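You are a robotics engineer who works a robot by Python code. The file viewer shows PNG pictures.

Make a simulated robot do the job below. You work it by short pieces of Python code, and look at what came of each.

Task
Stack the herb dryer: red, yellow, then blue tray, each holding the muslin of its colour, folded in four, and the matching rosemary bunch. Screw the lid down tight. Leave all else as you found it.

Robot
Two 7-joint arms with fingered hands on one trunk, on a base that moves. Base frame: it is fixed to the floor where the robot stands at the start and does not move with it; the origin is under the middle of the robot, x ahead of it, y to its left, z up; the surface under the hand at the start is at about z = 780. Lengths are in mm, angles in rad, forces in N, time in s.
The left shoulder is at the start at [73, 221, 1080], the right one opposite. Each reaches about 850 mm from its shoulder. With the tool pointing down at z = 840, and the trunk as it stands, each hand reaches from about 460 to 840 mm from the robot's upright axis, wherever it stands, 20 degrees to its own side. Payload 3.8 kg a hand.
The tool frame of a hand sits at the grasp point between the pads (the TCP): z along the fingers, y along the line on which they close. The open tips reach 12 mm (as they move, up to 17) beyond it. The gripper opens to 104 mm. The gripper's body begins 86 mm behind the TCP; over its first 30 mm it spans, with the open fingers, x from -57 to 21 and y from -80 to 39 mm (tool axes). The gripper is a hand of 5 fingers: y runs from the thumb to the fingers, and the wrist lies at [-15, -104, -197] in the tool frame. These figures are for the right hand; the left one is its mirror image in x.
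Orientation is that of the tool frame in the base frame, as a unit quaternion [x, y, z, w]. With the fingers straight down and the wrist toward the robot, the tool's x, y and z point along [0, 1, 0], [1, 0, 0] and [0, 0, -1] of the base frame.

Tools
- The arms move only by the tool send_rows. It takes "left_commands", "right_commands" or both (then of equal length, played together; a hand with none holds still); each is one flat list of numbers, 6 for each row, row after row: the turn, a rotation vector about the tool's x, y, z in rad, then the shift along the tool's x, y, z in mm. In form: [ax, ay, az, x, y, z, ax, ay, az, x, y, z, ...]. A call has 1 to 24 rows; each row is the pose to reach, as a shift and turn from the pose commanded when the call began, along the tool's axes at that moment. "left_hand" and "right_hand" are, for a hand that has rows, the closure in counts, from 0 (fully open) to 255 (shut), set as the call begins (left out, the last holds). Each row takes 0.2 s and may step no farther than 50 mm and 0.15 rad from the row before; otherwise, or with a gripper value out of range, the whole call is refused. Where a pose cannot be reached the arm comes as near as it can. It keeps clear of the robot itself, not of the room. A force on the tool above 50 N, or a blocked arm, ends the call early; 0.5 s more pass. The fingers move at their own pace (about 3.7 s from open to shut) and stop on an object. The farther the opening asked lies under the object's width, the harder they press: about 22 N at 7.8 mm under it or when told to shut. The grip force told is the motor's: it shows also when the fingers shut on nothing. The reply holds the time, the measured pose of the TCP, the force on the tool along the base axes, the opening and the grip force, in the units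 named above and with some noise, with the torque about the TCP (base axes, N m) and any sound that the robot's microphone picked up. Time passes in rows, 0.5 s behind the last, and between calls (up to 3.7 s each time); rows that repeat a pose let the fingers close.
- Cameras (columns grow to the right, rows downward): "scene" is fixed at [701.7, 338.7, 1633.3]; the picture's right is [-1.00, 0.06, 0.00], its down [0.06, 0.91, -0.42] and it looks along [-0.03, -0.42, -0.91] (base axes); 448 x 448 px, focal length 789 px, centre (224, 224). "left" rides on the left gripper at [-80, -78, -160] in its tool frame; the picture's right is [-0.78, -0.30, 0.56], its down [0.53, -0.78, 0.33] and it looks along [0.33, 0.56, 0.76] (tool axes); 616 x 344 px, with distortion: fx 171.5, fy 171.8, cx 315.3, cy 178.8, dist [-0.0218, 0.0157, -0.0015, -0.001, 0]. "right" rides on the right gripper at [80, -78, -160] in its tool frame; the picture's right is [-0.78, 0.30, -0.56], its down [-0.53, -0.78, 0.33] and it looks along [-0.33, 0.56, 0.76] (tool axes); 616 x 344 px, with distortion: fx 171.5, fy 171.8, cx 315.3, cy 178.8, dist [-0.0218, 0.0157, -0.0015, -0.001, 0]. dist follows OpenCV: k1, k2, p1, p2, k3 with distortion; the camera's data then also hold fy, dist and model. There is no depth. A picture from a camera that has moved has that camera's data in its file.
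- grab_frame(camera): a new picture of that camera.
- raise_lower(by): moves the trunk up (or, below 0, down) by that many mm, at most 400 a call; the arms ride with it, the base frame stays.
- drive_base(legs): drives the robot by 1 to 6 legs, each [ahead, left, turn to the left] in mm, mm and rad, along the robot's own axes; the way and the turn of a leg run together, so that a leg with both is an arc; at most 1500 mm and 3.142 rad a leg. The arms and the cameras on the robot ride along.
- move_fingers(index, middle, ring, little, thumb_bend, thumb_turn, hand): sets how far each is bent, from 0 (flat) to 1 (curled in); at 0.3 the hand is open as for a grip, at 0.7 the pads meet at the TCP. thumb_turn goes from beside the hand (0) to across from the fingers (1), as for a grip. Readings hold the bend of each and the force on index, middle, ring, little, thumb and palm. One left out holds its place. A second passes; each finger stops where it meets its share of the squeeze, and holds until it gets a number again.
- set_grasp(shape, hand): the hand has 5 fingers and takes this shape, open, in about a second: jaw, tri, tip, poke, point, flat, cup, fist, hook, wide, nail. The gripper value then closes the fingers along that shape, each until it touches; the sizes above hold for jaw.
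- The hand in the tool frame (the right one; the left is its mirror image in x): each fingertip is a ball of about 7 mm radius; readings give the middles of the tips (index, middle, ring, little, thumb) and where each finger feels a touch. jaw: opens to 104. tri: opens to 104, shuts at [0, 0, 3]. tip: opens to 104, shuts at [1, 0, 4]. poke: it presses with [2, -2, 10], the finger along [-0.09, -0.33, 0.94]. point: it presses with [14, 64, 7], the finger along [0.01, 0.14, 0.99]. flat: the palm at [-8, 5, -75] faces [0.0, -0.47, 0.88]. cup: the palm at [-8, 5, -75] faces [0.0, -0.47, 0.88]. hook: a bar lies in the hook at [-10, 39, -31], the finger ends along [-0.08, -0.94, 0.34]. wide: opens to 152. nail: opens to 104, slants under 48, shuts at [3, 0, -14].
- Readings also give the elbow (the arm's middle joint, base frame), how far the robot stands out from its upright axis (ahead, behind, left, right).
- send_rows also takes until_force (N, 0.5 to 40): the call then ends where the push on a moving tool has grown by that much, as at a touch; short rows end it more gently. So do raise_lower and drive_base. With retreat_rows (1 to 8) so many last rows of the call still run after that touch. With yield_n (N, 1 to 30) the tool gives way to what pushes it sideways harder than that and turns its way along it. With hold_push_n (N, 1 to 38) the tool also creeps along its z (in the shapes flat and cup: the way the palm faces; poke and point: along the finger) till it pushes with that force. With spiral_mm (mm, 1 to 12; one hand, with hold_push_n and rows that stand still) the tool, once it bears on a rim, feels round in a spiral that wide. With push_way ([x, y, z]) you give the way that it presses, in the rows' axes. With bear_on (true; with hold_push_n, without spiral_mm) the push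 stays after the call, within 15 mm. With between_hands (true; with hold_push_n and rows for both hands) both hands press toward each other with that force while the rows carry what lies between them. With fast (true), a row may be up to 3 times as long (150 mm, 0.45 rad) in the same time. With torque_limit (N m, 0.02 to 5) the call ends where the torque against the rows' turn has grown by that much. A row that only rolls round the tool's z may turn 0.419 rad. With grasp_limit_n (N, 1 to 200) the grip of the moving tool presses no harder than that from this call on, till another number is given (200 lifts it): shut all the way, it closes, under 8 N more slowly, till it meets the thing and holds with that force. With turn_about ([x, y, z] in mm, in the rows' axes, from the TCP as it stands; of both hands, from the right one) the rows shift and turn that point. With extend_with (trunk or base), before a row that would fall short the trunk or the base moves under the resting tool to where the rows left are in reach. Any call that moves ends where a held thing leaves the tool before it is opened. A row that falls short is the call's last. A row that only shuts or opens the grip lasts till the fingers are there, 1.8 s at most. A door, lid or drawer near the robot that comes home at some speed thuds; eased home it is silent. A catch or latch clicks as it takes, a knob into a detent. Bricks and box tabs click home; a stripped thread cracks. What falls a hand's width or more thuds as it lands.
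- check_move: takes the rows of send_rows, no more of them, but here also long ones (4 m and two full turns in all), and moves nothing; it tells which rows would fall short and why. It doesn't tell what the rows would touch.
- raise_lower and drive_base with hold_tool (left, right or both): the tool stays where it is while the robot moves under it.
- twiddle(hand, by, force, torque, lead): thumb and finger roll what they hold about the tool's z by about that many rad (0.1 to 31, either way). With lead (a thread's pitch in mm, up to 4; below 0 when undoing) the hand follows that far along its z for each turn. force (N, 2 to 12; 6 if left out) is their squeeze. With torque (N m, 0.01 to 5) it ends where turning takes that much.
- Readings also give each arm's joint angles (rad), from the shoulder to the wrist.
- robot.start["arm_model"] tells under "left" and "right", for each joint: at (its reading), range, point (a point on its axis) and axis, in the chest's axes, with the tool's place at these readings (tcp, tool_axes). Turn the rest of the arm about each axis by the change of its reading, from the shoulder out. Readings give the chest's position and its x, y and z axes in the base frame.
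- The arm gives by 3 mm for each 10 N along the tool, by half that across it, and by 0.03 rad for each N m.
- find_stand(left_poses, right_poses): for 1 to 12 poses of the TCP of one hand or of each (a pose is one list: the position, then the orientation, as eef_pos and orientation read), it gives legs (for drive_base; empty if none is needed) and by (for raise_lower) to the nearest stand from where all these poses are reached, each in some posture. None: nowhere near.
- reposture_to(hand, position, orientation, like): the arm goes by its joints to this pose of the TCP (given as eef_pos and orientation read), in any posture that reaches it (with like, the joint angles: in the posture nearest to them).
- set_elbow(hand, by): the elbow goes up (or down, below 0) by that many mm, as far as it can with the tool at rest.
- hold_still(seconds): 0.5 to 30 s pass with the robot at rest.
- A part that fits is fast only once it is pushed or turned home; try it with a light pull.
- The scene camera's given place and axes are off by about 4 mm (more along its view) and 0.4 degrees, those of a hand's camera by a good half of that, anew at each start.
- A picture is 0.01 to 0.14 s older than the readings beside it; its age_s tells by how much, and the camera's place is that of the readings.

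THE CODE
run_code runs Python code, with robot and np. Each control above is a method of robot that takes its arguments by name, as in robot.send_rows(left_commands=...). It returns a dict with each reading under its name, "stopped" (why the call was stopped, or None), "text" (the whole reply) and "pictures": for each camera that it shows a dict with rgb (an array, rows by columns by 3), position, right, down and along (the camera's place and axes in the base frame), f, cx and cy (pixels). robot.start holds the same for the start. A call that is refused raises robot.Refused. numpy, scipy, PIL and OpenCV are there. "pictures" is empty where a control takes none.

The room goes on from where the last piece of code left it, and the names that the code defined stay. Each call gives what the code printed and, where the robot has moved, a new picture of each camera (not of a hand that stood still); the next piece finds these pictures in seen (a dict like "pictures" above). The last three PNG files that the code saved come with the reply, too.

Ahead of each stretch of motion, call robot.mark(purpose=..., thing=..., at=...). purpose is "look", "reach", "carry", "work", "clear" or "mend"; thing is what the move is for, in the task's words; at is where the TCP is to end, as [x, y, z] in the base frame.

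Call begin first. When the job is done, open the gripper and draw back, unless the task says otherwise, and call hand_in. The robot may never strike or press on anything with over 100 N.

Request:
begin()

```text
The code runs in /workdir/runs/start0.
clock: 0.0
left_eef_pos: [510.6, 338.1, 965.2]
left_orientation: [0.71, 0.705, -0.001, -0.004]
left_wrist_force: [0.0, 0.0, 0.0]
left_torque: [0.0, 0.0, 0.0]
left_grip_width: 103.7
left_finger_force: 0.1
left_shape: jaw
left_bend: [0.3, 0.3, 0.3, 0.3, 0.3, 0.97]
left_finger forces: [0.0, 0.1, 0.0, 0.0, 0.0, 0.0]
left_fingertips: [[-6.5, 57.8, 2.9], [11.2, 59.0, 4.1], [27.1, 59.8, -0.1], [42.6, 57.0, -19.3], [0.2, -59.1, 2.0]]
left_joint angles: [0.744, 1.018, -0.03, 2.068, 1.012, -1.693, 0.429]
left_elbow: [175.0, 468.9, 960.0]
right_eef_pos: [533.7, -153.5, 966.3]
right_orientation: [0.706, 0.708, 0.004, 0.001]
right_wrist_force: [0.0, 0.0, 0.0]
right_torque: [0.0, 0.0, 0.0]
right_grip_width: 103.7
right_finger_force: 0.0
right_shape: jaw
right_bend: [0.3, 0.3, 0.3, 0.3, 0.3, 0.97]
right_finger forces: [0.0, 0.0, 0.0, 0.1, 0.0, 0.0]
right_fingertips: [[6.3, 57.9, 3.2], [-11.0, 59.0, 3.6], [-28.5, 58.9, 0.2], [-43.1, 56.7, -18.8], [0.4, -59.6, 1.6]]
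right_joint angles: [1.403, 0.838, -0.876, 2.072, 0.939, -1.695, 0.953]
right_elbow: [277.4, -422.9, 1017.0]
trunk travel left (down, up): [-165.0, 291.0]
robot x, y, heading: [0.5, 1.2, -0.003]
stands out: [610.0, 320.0, 550.0, 500.0]
chest position: [34.1, -0.0, 1088.1]
chest axes: [[0.9753, -0.0001, -0.2207], [0.0001, 1.0, 0.0], [0.2207, 0.0, 0.9753]]
at 0 s; pictures: scene, right, left
```

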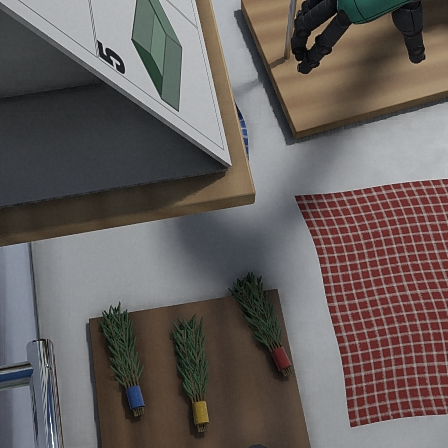

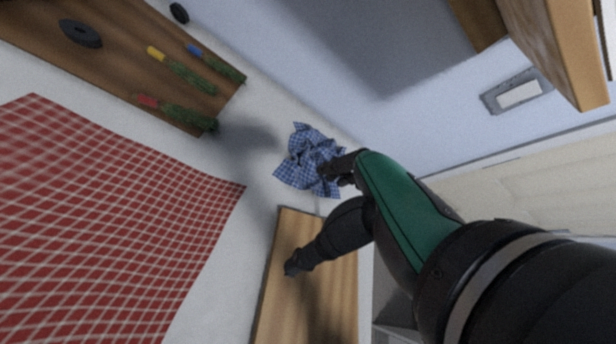

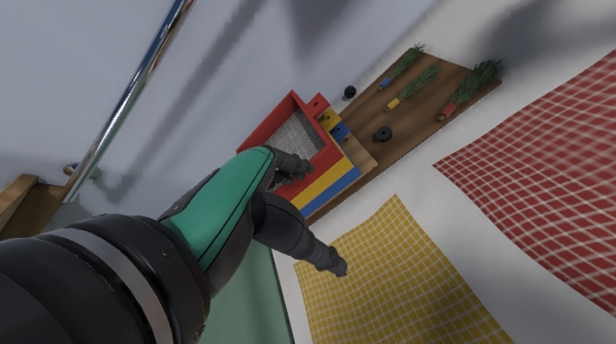

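```python
import numpy as np, cv2
from PIL import Image
print(robot.start.keys())
for k,v in robot.start['pictures'].items():
    print(k,{a:(b if a!='rgb' else b.shape) for a,b in v.items()})
def save(name,rgb,s=2,crop=None):
    im=Image.fromarray(np.asarray(rgb).astype(np.uint8))
    if crop: im=im.crop(crop)
    im=im.resize((int(im.width*s),int(im.height*s)),Image.LANCZOS)
    im.save(name)
P=robot.start['pictures']
save('s.png',P['scene']['rgb'],2.5)
save('r.png',P['right']['rgb'],2.5)
save('l.png',P['left']['rgb'],2.5)
print(robot.start['arm_model'])
print([m for m in dir(robot) if not m.startswith('_')])
```

```text
dict_keys(['stopped', 'text', 'clock', 'left_eef_pos', 'left_orientation', 'left_wrist_force', 'left_torque', 'left_grip_width', 'left_finger_force', 'left_shape', 'left_bend', 'left_finger forces', 'left_fingertips', 'left_joint angles', 'left_elbow', 'right_eef_pos', 'right_orientation', 'right_wrist_force', 'right_torque', 'right_grip_width', 'right_finger_force', 'right_shape', 'right_bend', 'right_finger forces', 'right_fingertips', 'right_joint angles', 'right_elbow', 'trunk travel left (down, up)', 'robot x, y, heading', 'stands out', 'chest position', 'chest axes', 'pictures', 'arm_model'])
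scene {'position': array([ 701.7,  338.7, 1633.3]), 'right': array([-0.998 ,  0.0631,  0.    ]), 'down': array([ 0.0573,  0.9053, -0.4209]), 'along': array([-0.0266, -0.4201, -0.9071]), 'f': 789.0, 'cx': 224.0, 'cy': 224.0, 'age_s': 0.034, 'rgb': (448, 448, 3)}
right {'position': array([ 453.2,  -74.5, 1126.7]), 'right': array([ 0.2947, -0.7768,  0.5564]), 'down': array([-0.7722, -0.5367, -0.3401]), 'along': array([ 0.5628, -0.3295, -0.7581]), 'f': 171.5, 'cx': 315.3, 'cy': 178.8, 'fy': 171.8, 'dist': array([-0.0218,  0.0157, -0.0015, -0.001 ,  0.    ]), 'model': 'radial', 'age_s': 0.036, 'rgb': (344, 616, 3)}
left {'position': array([ 432.1,  256.8, 1125.8]), 'right': array([-0.305 , -0.7725, -0.5571]), 'down': array([-0.7751,  0.5412, -0.3262]), 'along': array([ 0.5534,  0.3323, -0.7638]), 'f': 171.5, 'cx': 315.3, 'cy': 178.8, 'fy': 171.8, 'dist': array([-0.0218,  0.0157, -0.0015, -0.001 ,  0.    ]), 'model': 'radial', 'age_s': 0.035, 'rgb': (344, 616, 3)}
{'left': {'at': [0.74281, 1.017, -0.03002, 2.06787, 1.01264, -1.69332, 0.42918], 'range': [[-1.15192, 2.96706], [-0.40143, 2.56563], [-2.56563, 2.56563], [0.03491, 2.51327], [-2.86234, 2.86234], [-2.00713, 2.00713], [-3.00197, 3.00197]], 'point': [[39.6, 152.0, 0.2], [39.6, 221.1, 0.2], [70.8, 295.6, -33.7], [165.8, 469.0, -93.4], [237.4, 446.8, -14.2], [347.2, 353.3, 155.9], [389.0, 353.2, 120.0]], 'axis': [[0.0, -1.0, 0.0], [0.7364, 0.0, 0.6765], [-0.3558, -0.8506, 0.3872], [0.5531, -0.5256, -0.6464], [-0.4926, 0.4195, -0.7625], [-0.277, -0.9062, -0.3196], [-0.7587, 0.0022, 0.6515]], 'slides': [False, False, False, False, False, False, False], 'tcp': [491.3, 338.1, -14.5], 'tool_axes': [[0.0065, 1.0, 0.0043], [0.9768, -0.0073, 0.2138], [0.2139, 0.0028, -0.9769]]}, 'right': {'at': [1.40377, 0.83723, -0.87668, 2.0724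, 0.93811, -1.69559, 0.9526], 'range': [[-1.15192, 2.96706], [-0.40143, 2.56563], [-2.56563, 2.56563], [0.03491, 2.51327], [-2.86234, 2.86234], [-2.00713, 2.00713], [-3.00197, 3.00197]], 'point': [[39.6, -152.1, 0.2], [39.6, -221.1, 0.2], [97.5, -286.2, -9.5], [252.2, -422.8, -16.4], [307.1, -350.0, 43.3], [367.2, -169.7, 160.0], [409.4, -169.4, 124.8]], 'axis': [[0.0, -1.0, 0.0], [-0.1659, 0.0, -0.9861], [0.6602, -0.7428, -0.1111], [-0.341, -0.4283, 0.8368], [0.2693, 0.8084, 0.5235], [0.5247, -0.5789, 0.6241], [0.7678, 0.0052, -0.6407]], 'slides': [False, False, False, False, False, False, False], 'tcp': [513.7, -153.5, -8.2], 'tool_axes': [[-0.0045, 1.0, 0.0027], [0.9737, 0.0038, 0.2277], [0.2276, 0.0037, -0.9737]]}}
['Refused', 'start']
at 0 s; pictures: s.png, r.png, l.png
```

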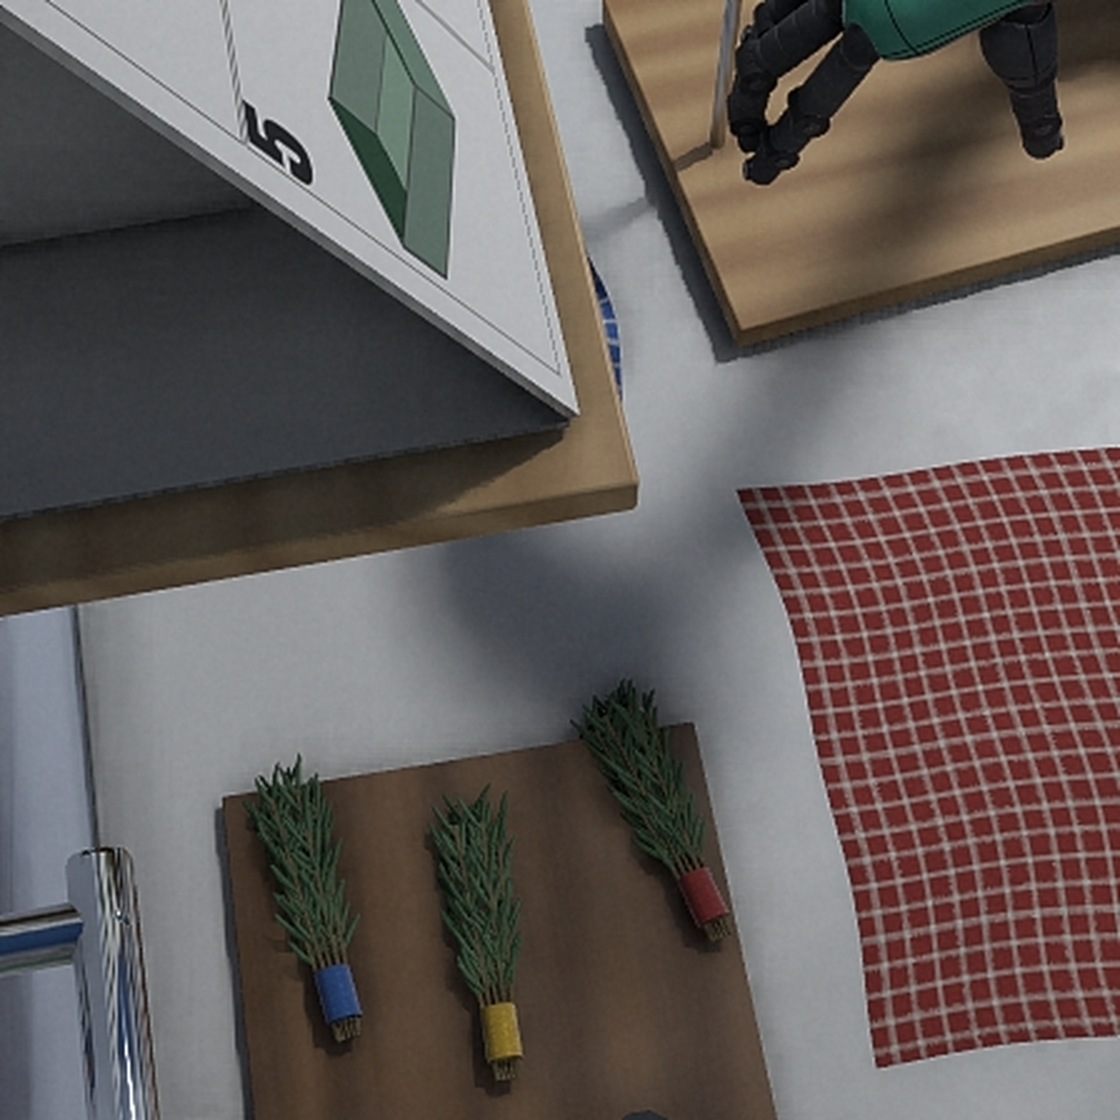

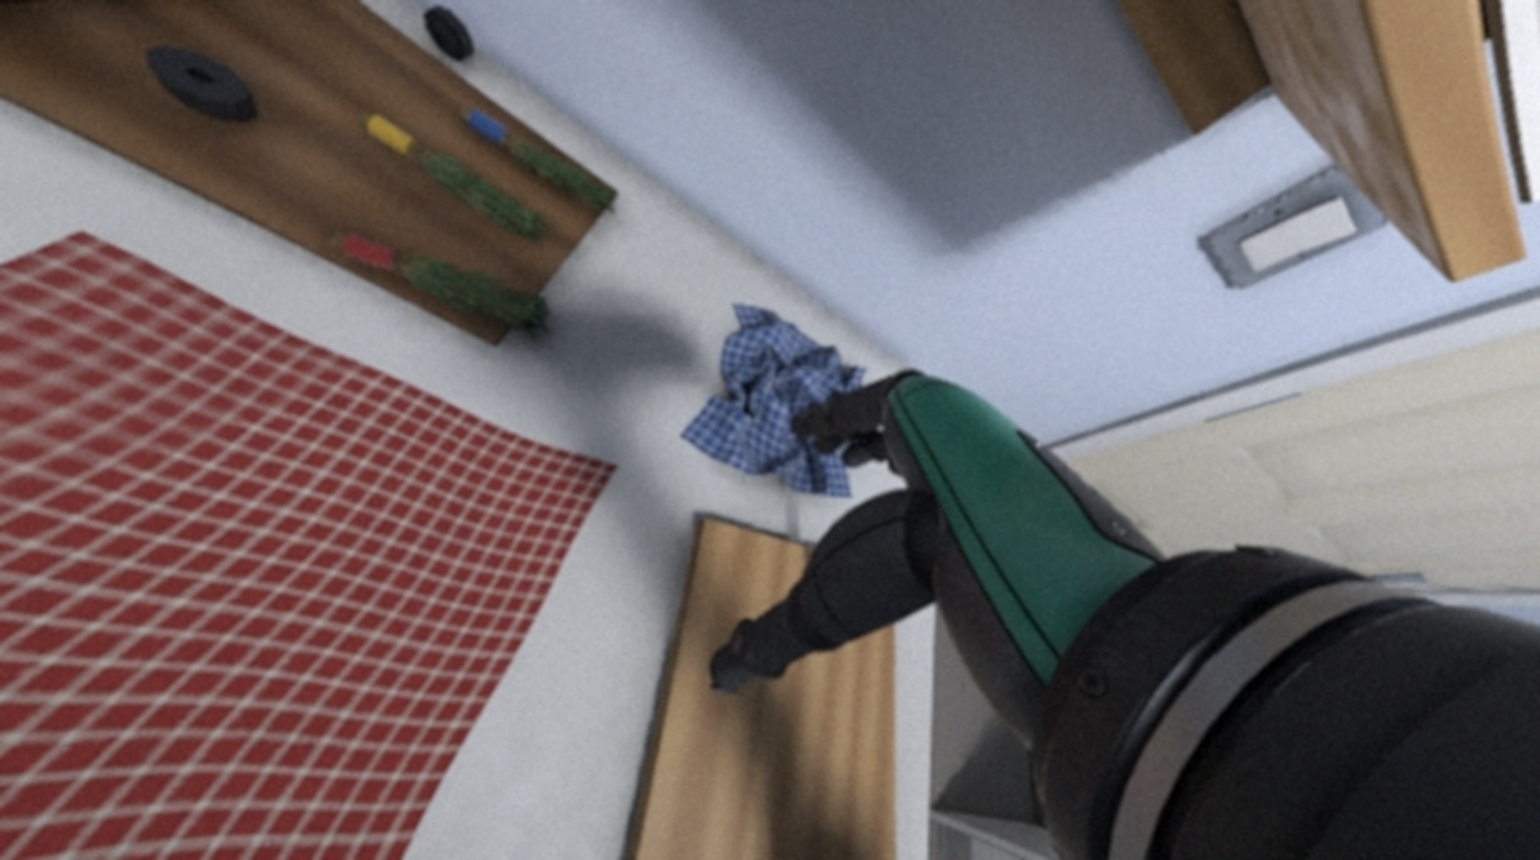

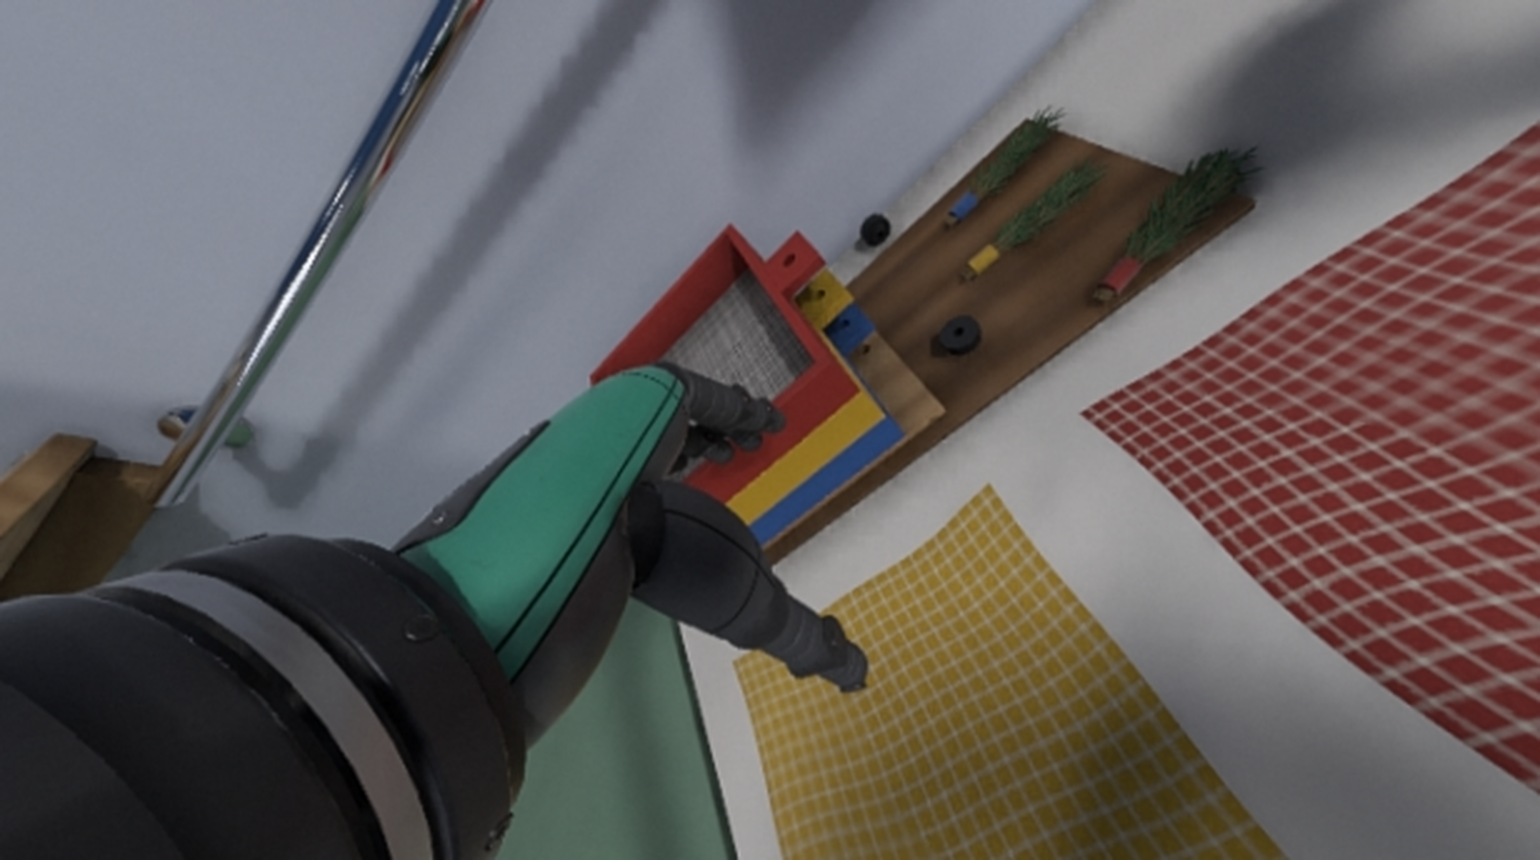

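```python
from scipy.spatial.transform import Rotation as Rot
from PIL import ImageDraw
def camR(c): return np.array([c['right'],c['down'],c['along']],float)
def proj(c,pts):
    pts=np.asarray(pts,float); sh=pts.shape[:-1]; pts=pts.reshape(-1,3)
    q=(pts-np.asarray(c['position']))@camR(c).T
    z=q[:,2]; zz=np.where(z>1e-3,z,np.nan)
    x=q[:,0]/zz; y=q[:,1]/zz
    if 'dist' in c:
        k1,k2,p1,p2,k3=c['dist']; r2=x*x+y*y
        rad=1+k1*r2+k2*r2*r2+k3*r2**3
        x,y=x*rad+2*p1*x*y+p2*(r2+2*x*x), y*rad+p1*(r2+2*y*y)+2*p2*x*y
    u=c['f']*x+c['cx']; v=c.get('fy',c['f'])*y+c['cy']
    return np.stack([u,v],-1).reshape(sh+(2,))
def ray(c,uv):
    u,v=uv
    xd=(u-c['cx'])/c['f']; yd=(v-c['cy'])/c.get('fy',c['f']); x,y=xd,yd
    if 'dist' in c:
        k1,k2,p1,p2,k3=c['dist']
        for i in range(60):
            r2=x*x+y*y; rad=1+k1*r2+k2*r2*r2+k3*r2**3
            xn=(xd-2*p1*x*y-p2*(r2+2*x*x))/rad; yn=(yd-p1*(r2+2*y*y)-2*p2*x*y)/rad
            x,y=0.5*(x+xn),0.5*(y+yn)
    d=camR(c).T@np.array([x,y,1.]); return d/np.linalg.norm(d)
def onz(c,uv,z):
    d=ray(c,uv); p=np.asarray(c['position'],float); return p+d*(z-p[2])/d[2]
def tri(obs):
    A=np.zeros((3,3)); b=np.zeros(3)
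    for c,uv in obs:
        d=ray(c,uv); M=np.eye(3)-np.outer(d,d); A+=M; b+=M@np.asarray(c['position'],float)
    p=np.linalg.solve(A,b)
    res=[np.linalg.norm(np.cross(p-np.asarray(c['position']),ray(c,uv))) for c,uv in obs]
    return p.round(1),np.round(res,1)
def top(c,z,xr,yr,s=1.0,grid=50,name=None):
    # picture up = +x, picture left = +y
    xs=np.arange(xr[1],xr[0],-1/s); ys=np.arange(yr[1],yr[0],-1/s)
    X,Y=np.meshgrid(xs,ys,indexing='ij')
    uv=proj(c,np.stack([X,Y,np.full_like(X,z)],-1))
    uv=np.nan_to_num(uv,nan=-1e4).clip(-1e4,1e4).astype(np.float32)
    im=cv2.remap(np.asarray(c['rgb']).astype(np.uint8),uv[...,0],uv[...,1],cv2.INTER_CUBIC)
    im=Image.fromarray(im); d=ImageDraw.Draw(im,'RGBA')
    if grid:
        for x in range(int(np.ceil(xr[0]/grid)*grid),int(xr[1])+1,grid):
            r=(xr[1]-x)*s; d.line([(0,r),(im.width,r)],fill=(0,255,255,70)); d.text((2,r-11),str(x),fill=(255,255,0,255))
        for y in range(int(np.ceil(yr[0]/grid)*grid),int(yr[1])+1,grid):
            q=(yr[1]-y)*s; d.line([(q,0),(q,im.height)],fill=(0,255,255,70)); d.text((q+2,2),str(y),fill=(255,255,0,255))
    if name: im.save(name)
    return im
top(P['scene'],780,(250,1050),(-500,800),1.1,name='s.png')
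top(P['right'],780,(150,1050),(-700,700),1.1,name='r.png')
top(P['left'],780,(150,1050),(-300,1100),1.1,name='l.png')
```

```text
at 0 s; pictures: s.png, r.png, l.png
```

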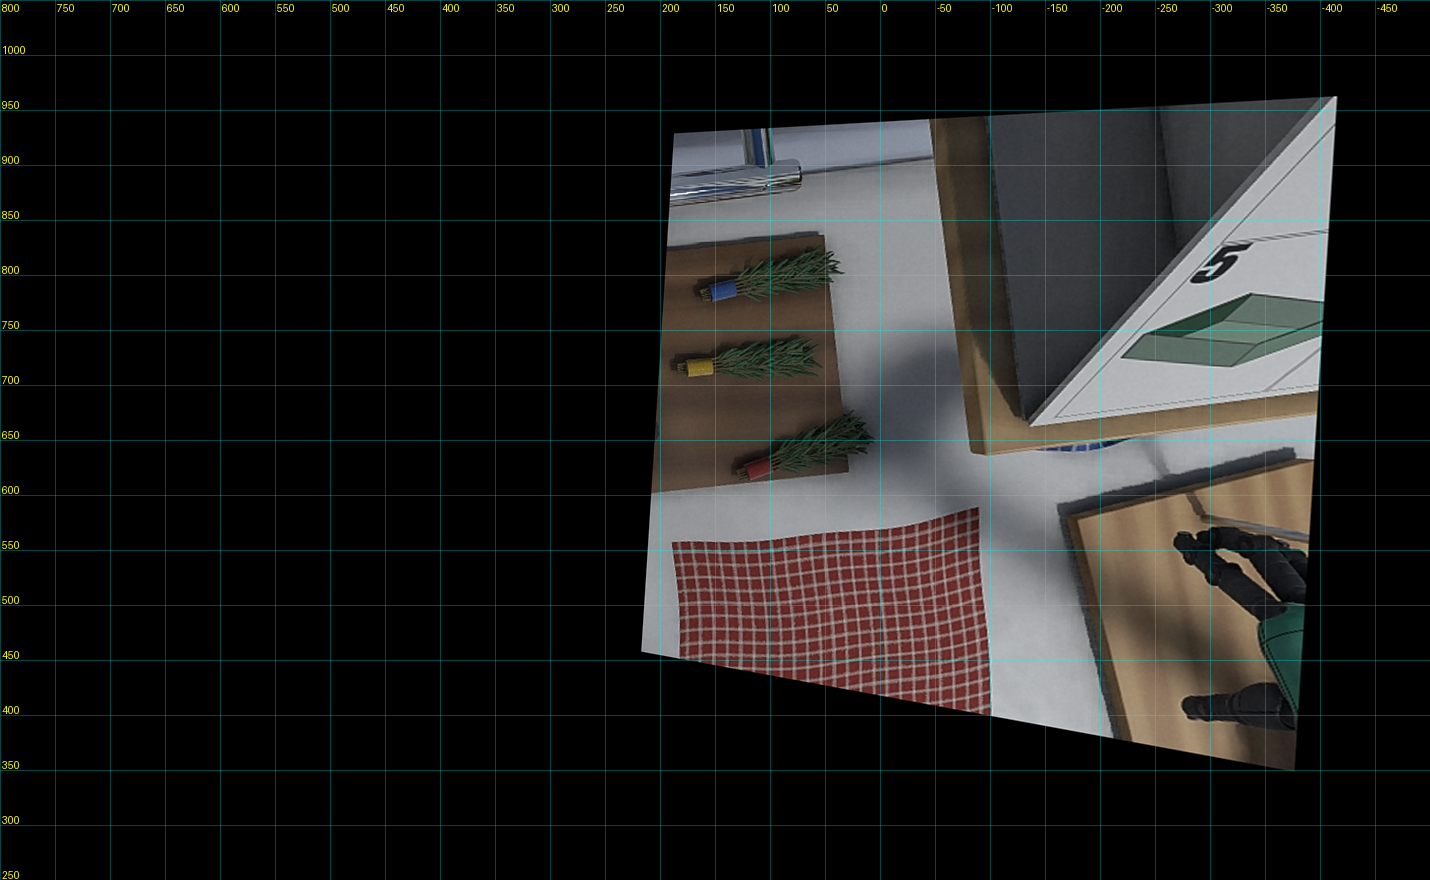

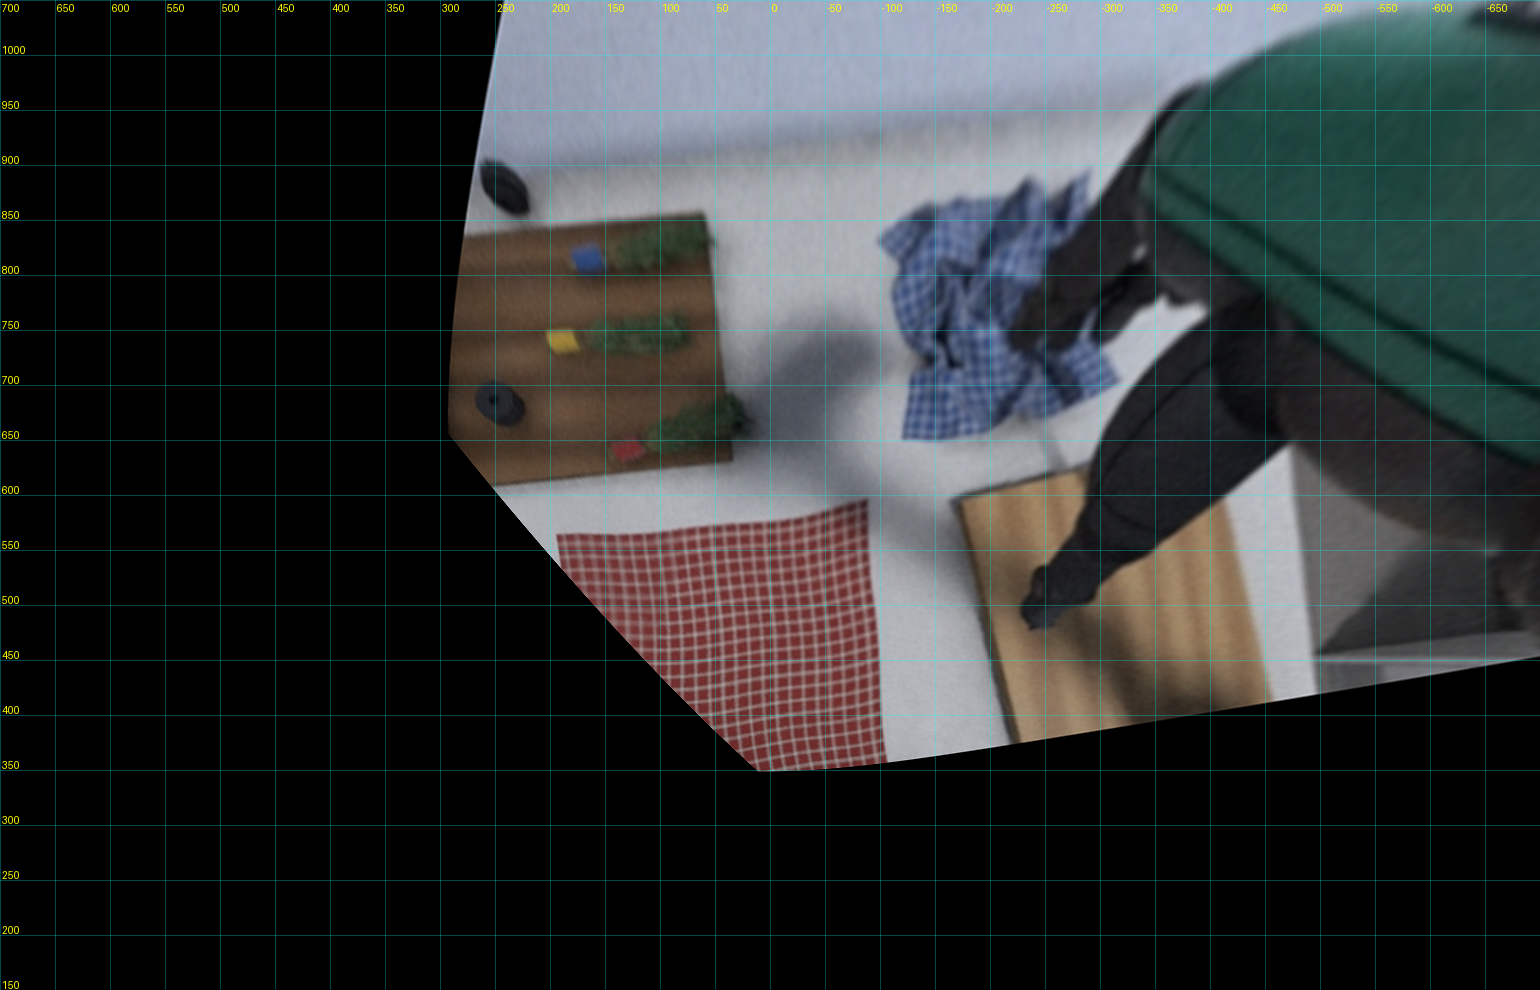

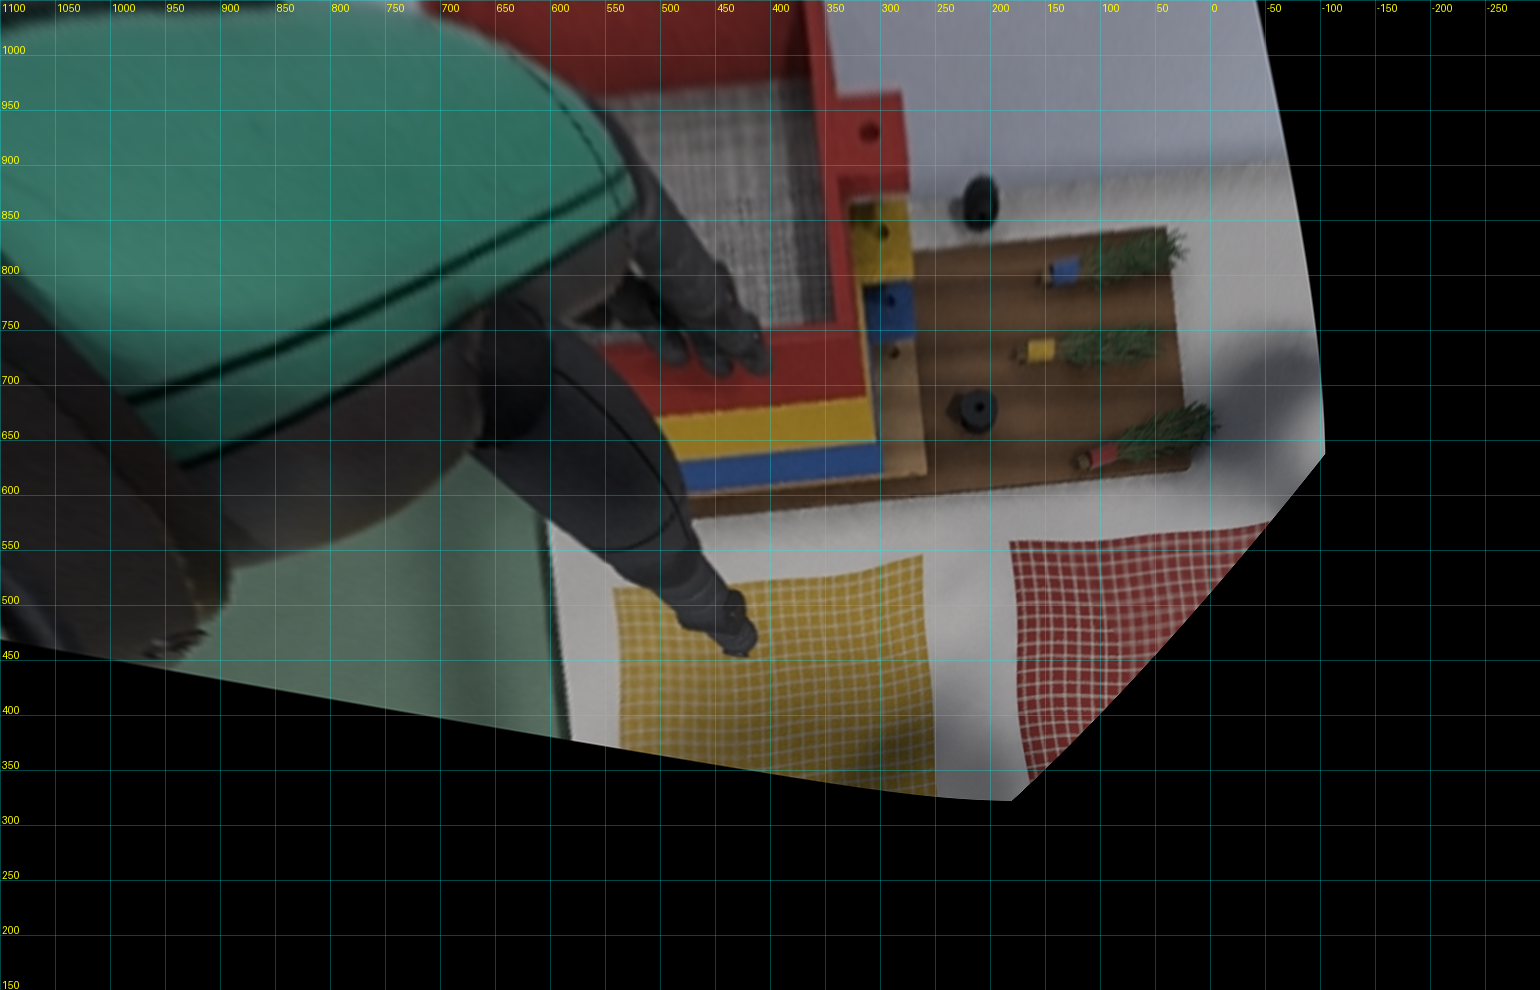

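```python
def grab(cam,n=4):
    fr=[]
    for i in range(n):
        r=robot.grab_frame(camera=cam); c=r['pictures'][cam]; fr.append(np.asarray(c['rgb'],float))
    c=dict(c); c['rgb']=np.mean(fr,0).round().astype(np.uint8); return c
def zoom(c,box,s,name=None,gamma=1.0,step=10):
    a=np.asarray(c['rgb']).astype(float)/255
    a=(a**gamma*255).astype(np.uint8)
    im=Image.fromarray(a).crop(box); im=im.resize((int(im.width*s),int(im.height*s)),Image.BICUBIC)
    d=ImageDraw.Draw(im,'RGBA')
    for u in range(int(np.ceil(box[0]/step)*step),box[2],step):
        q=(u-box[0]+0.5)*s; d.line([(q,0),(q,6)],fill=(255,255,0,255)); d.text((q+2,6),str(u),fill=(255,255,0,255))
    for v in range(int(np.ceil(box[1]/step)*step),box[3],step):
        q=(v-box[1]+0.5)*s; d.line([(0,q),(6,q)],fill=(255,255,0,255)); d.text((8,q-5),str(v),fill=(255,255,0,255))
    if name: im.save(name)
    return im
L0=grab('left',6); R0=grab('right',6); S0=grab('scene',4)
r=robot.grab_frame(camera='scene'); print(r['text'])
zoom(L0,(225,70,405,240),7,'l.png',0.7)
zoom(R0,(250,100,400,260),7,'r.png',0.7)
zoom(S0,(220,0,448,160),6,'s.png',0.7)
```

```text
taken
at 0 s; pictures: l.png, r.png, s.png
```

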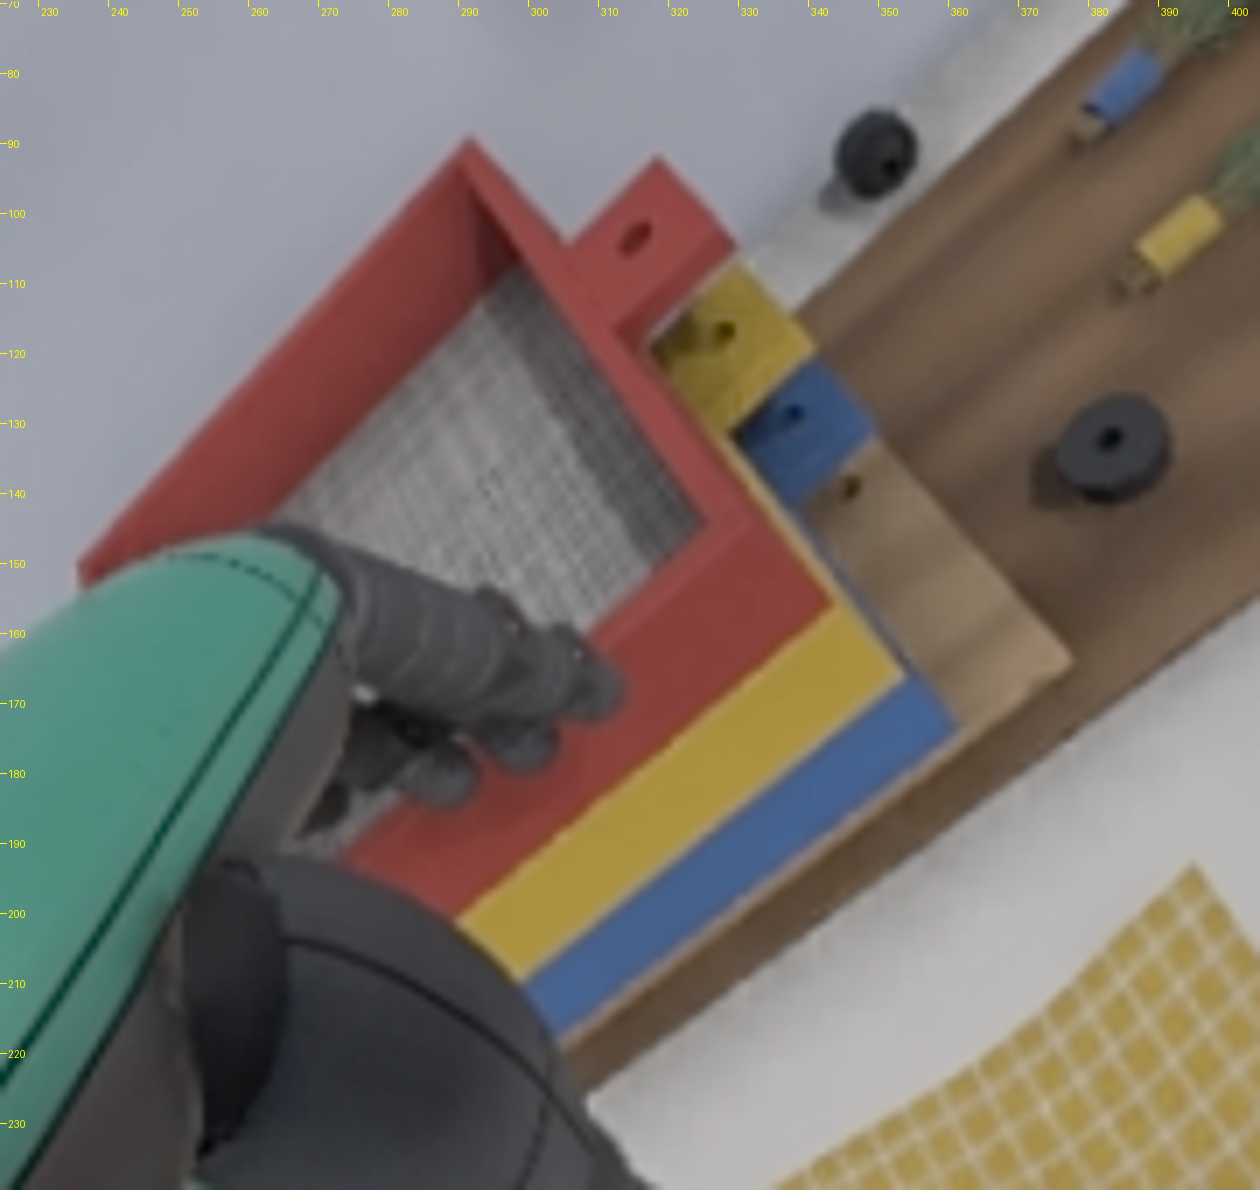

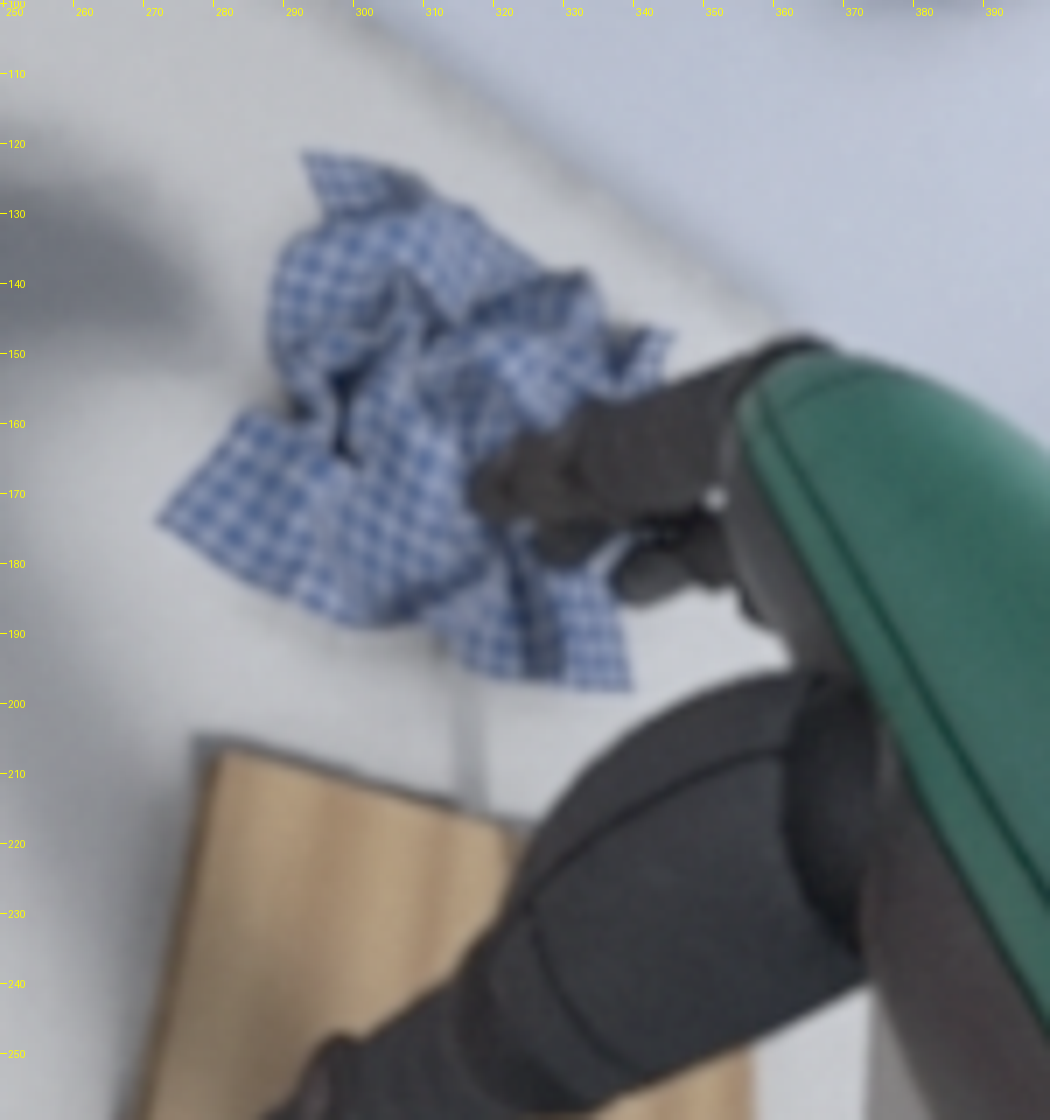

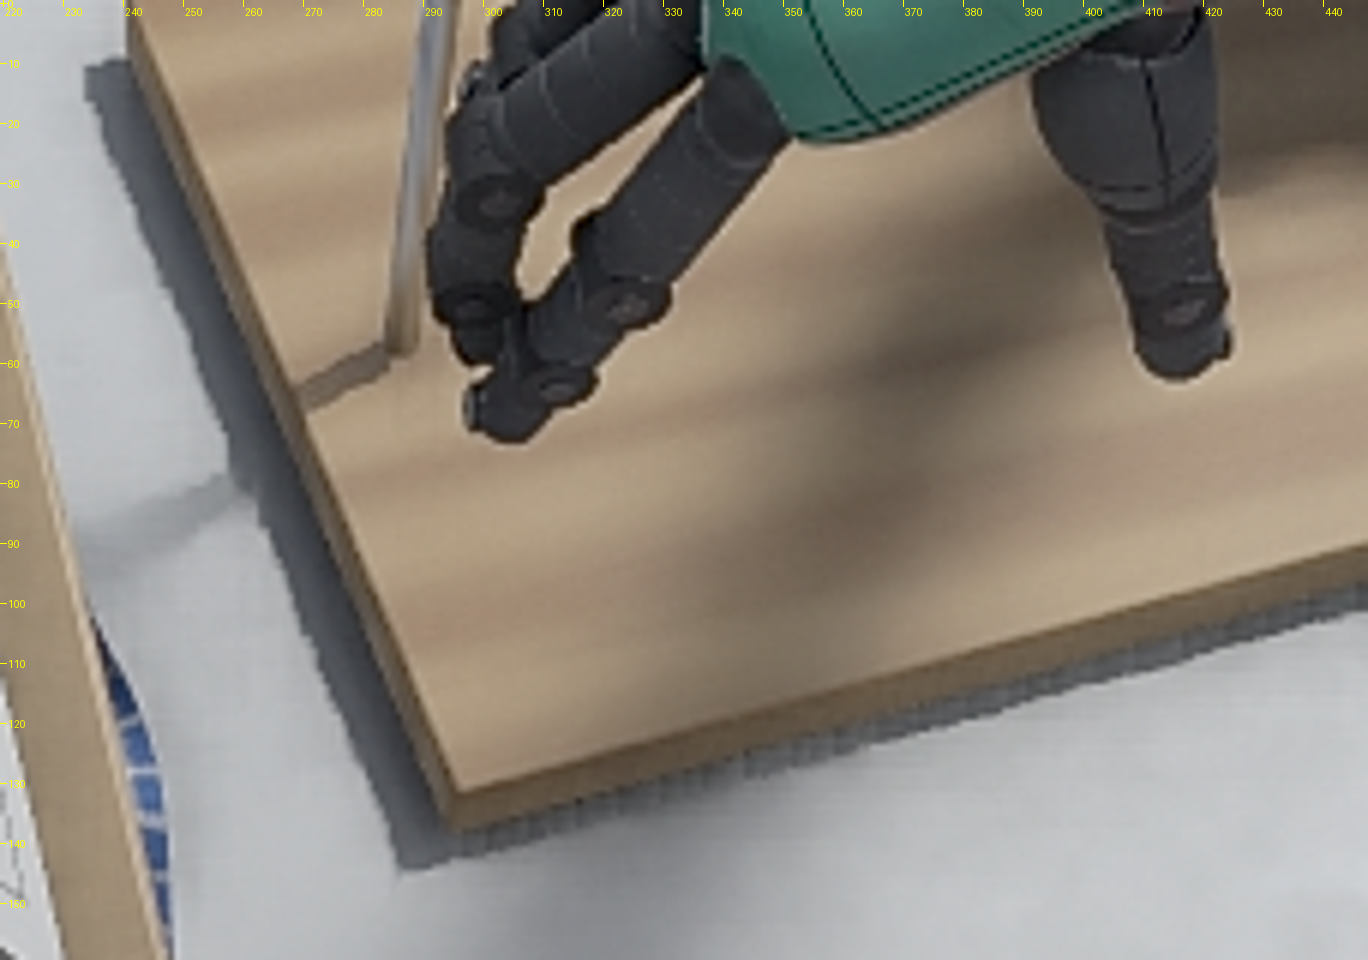

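```python
zoom(R0,(40,0,260,200),6,'r.png',0.6)
zoom(L0,(330,30,520,200),6,'l.png',0.7)
zoom(S0,(70,160,380,448),4,'s.png',0.7,20)
```

```text
at 0 s; pictures: r.png, l.png, s.png
```

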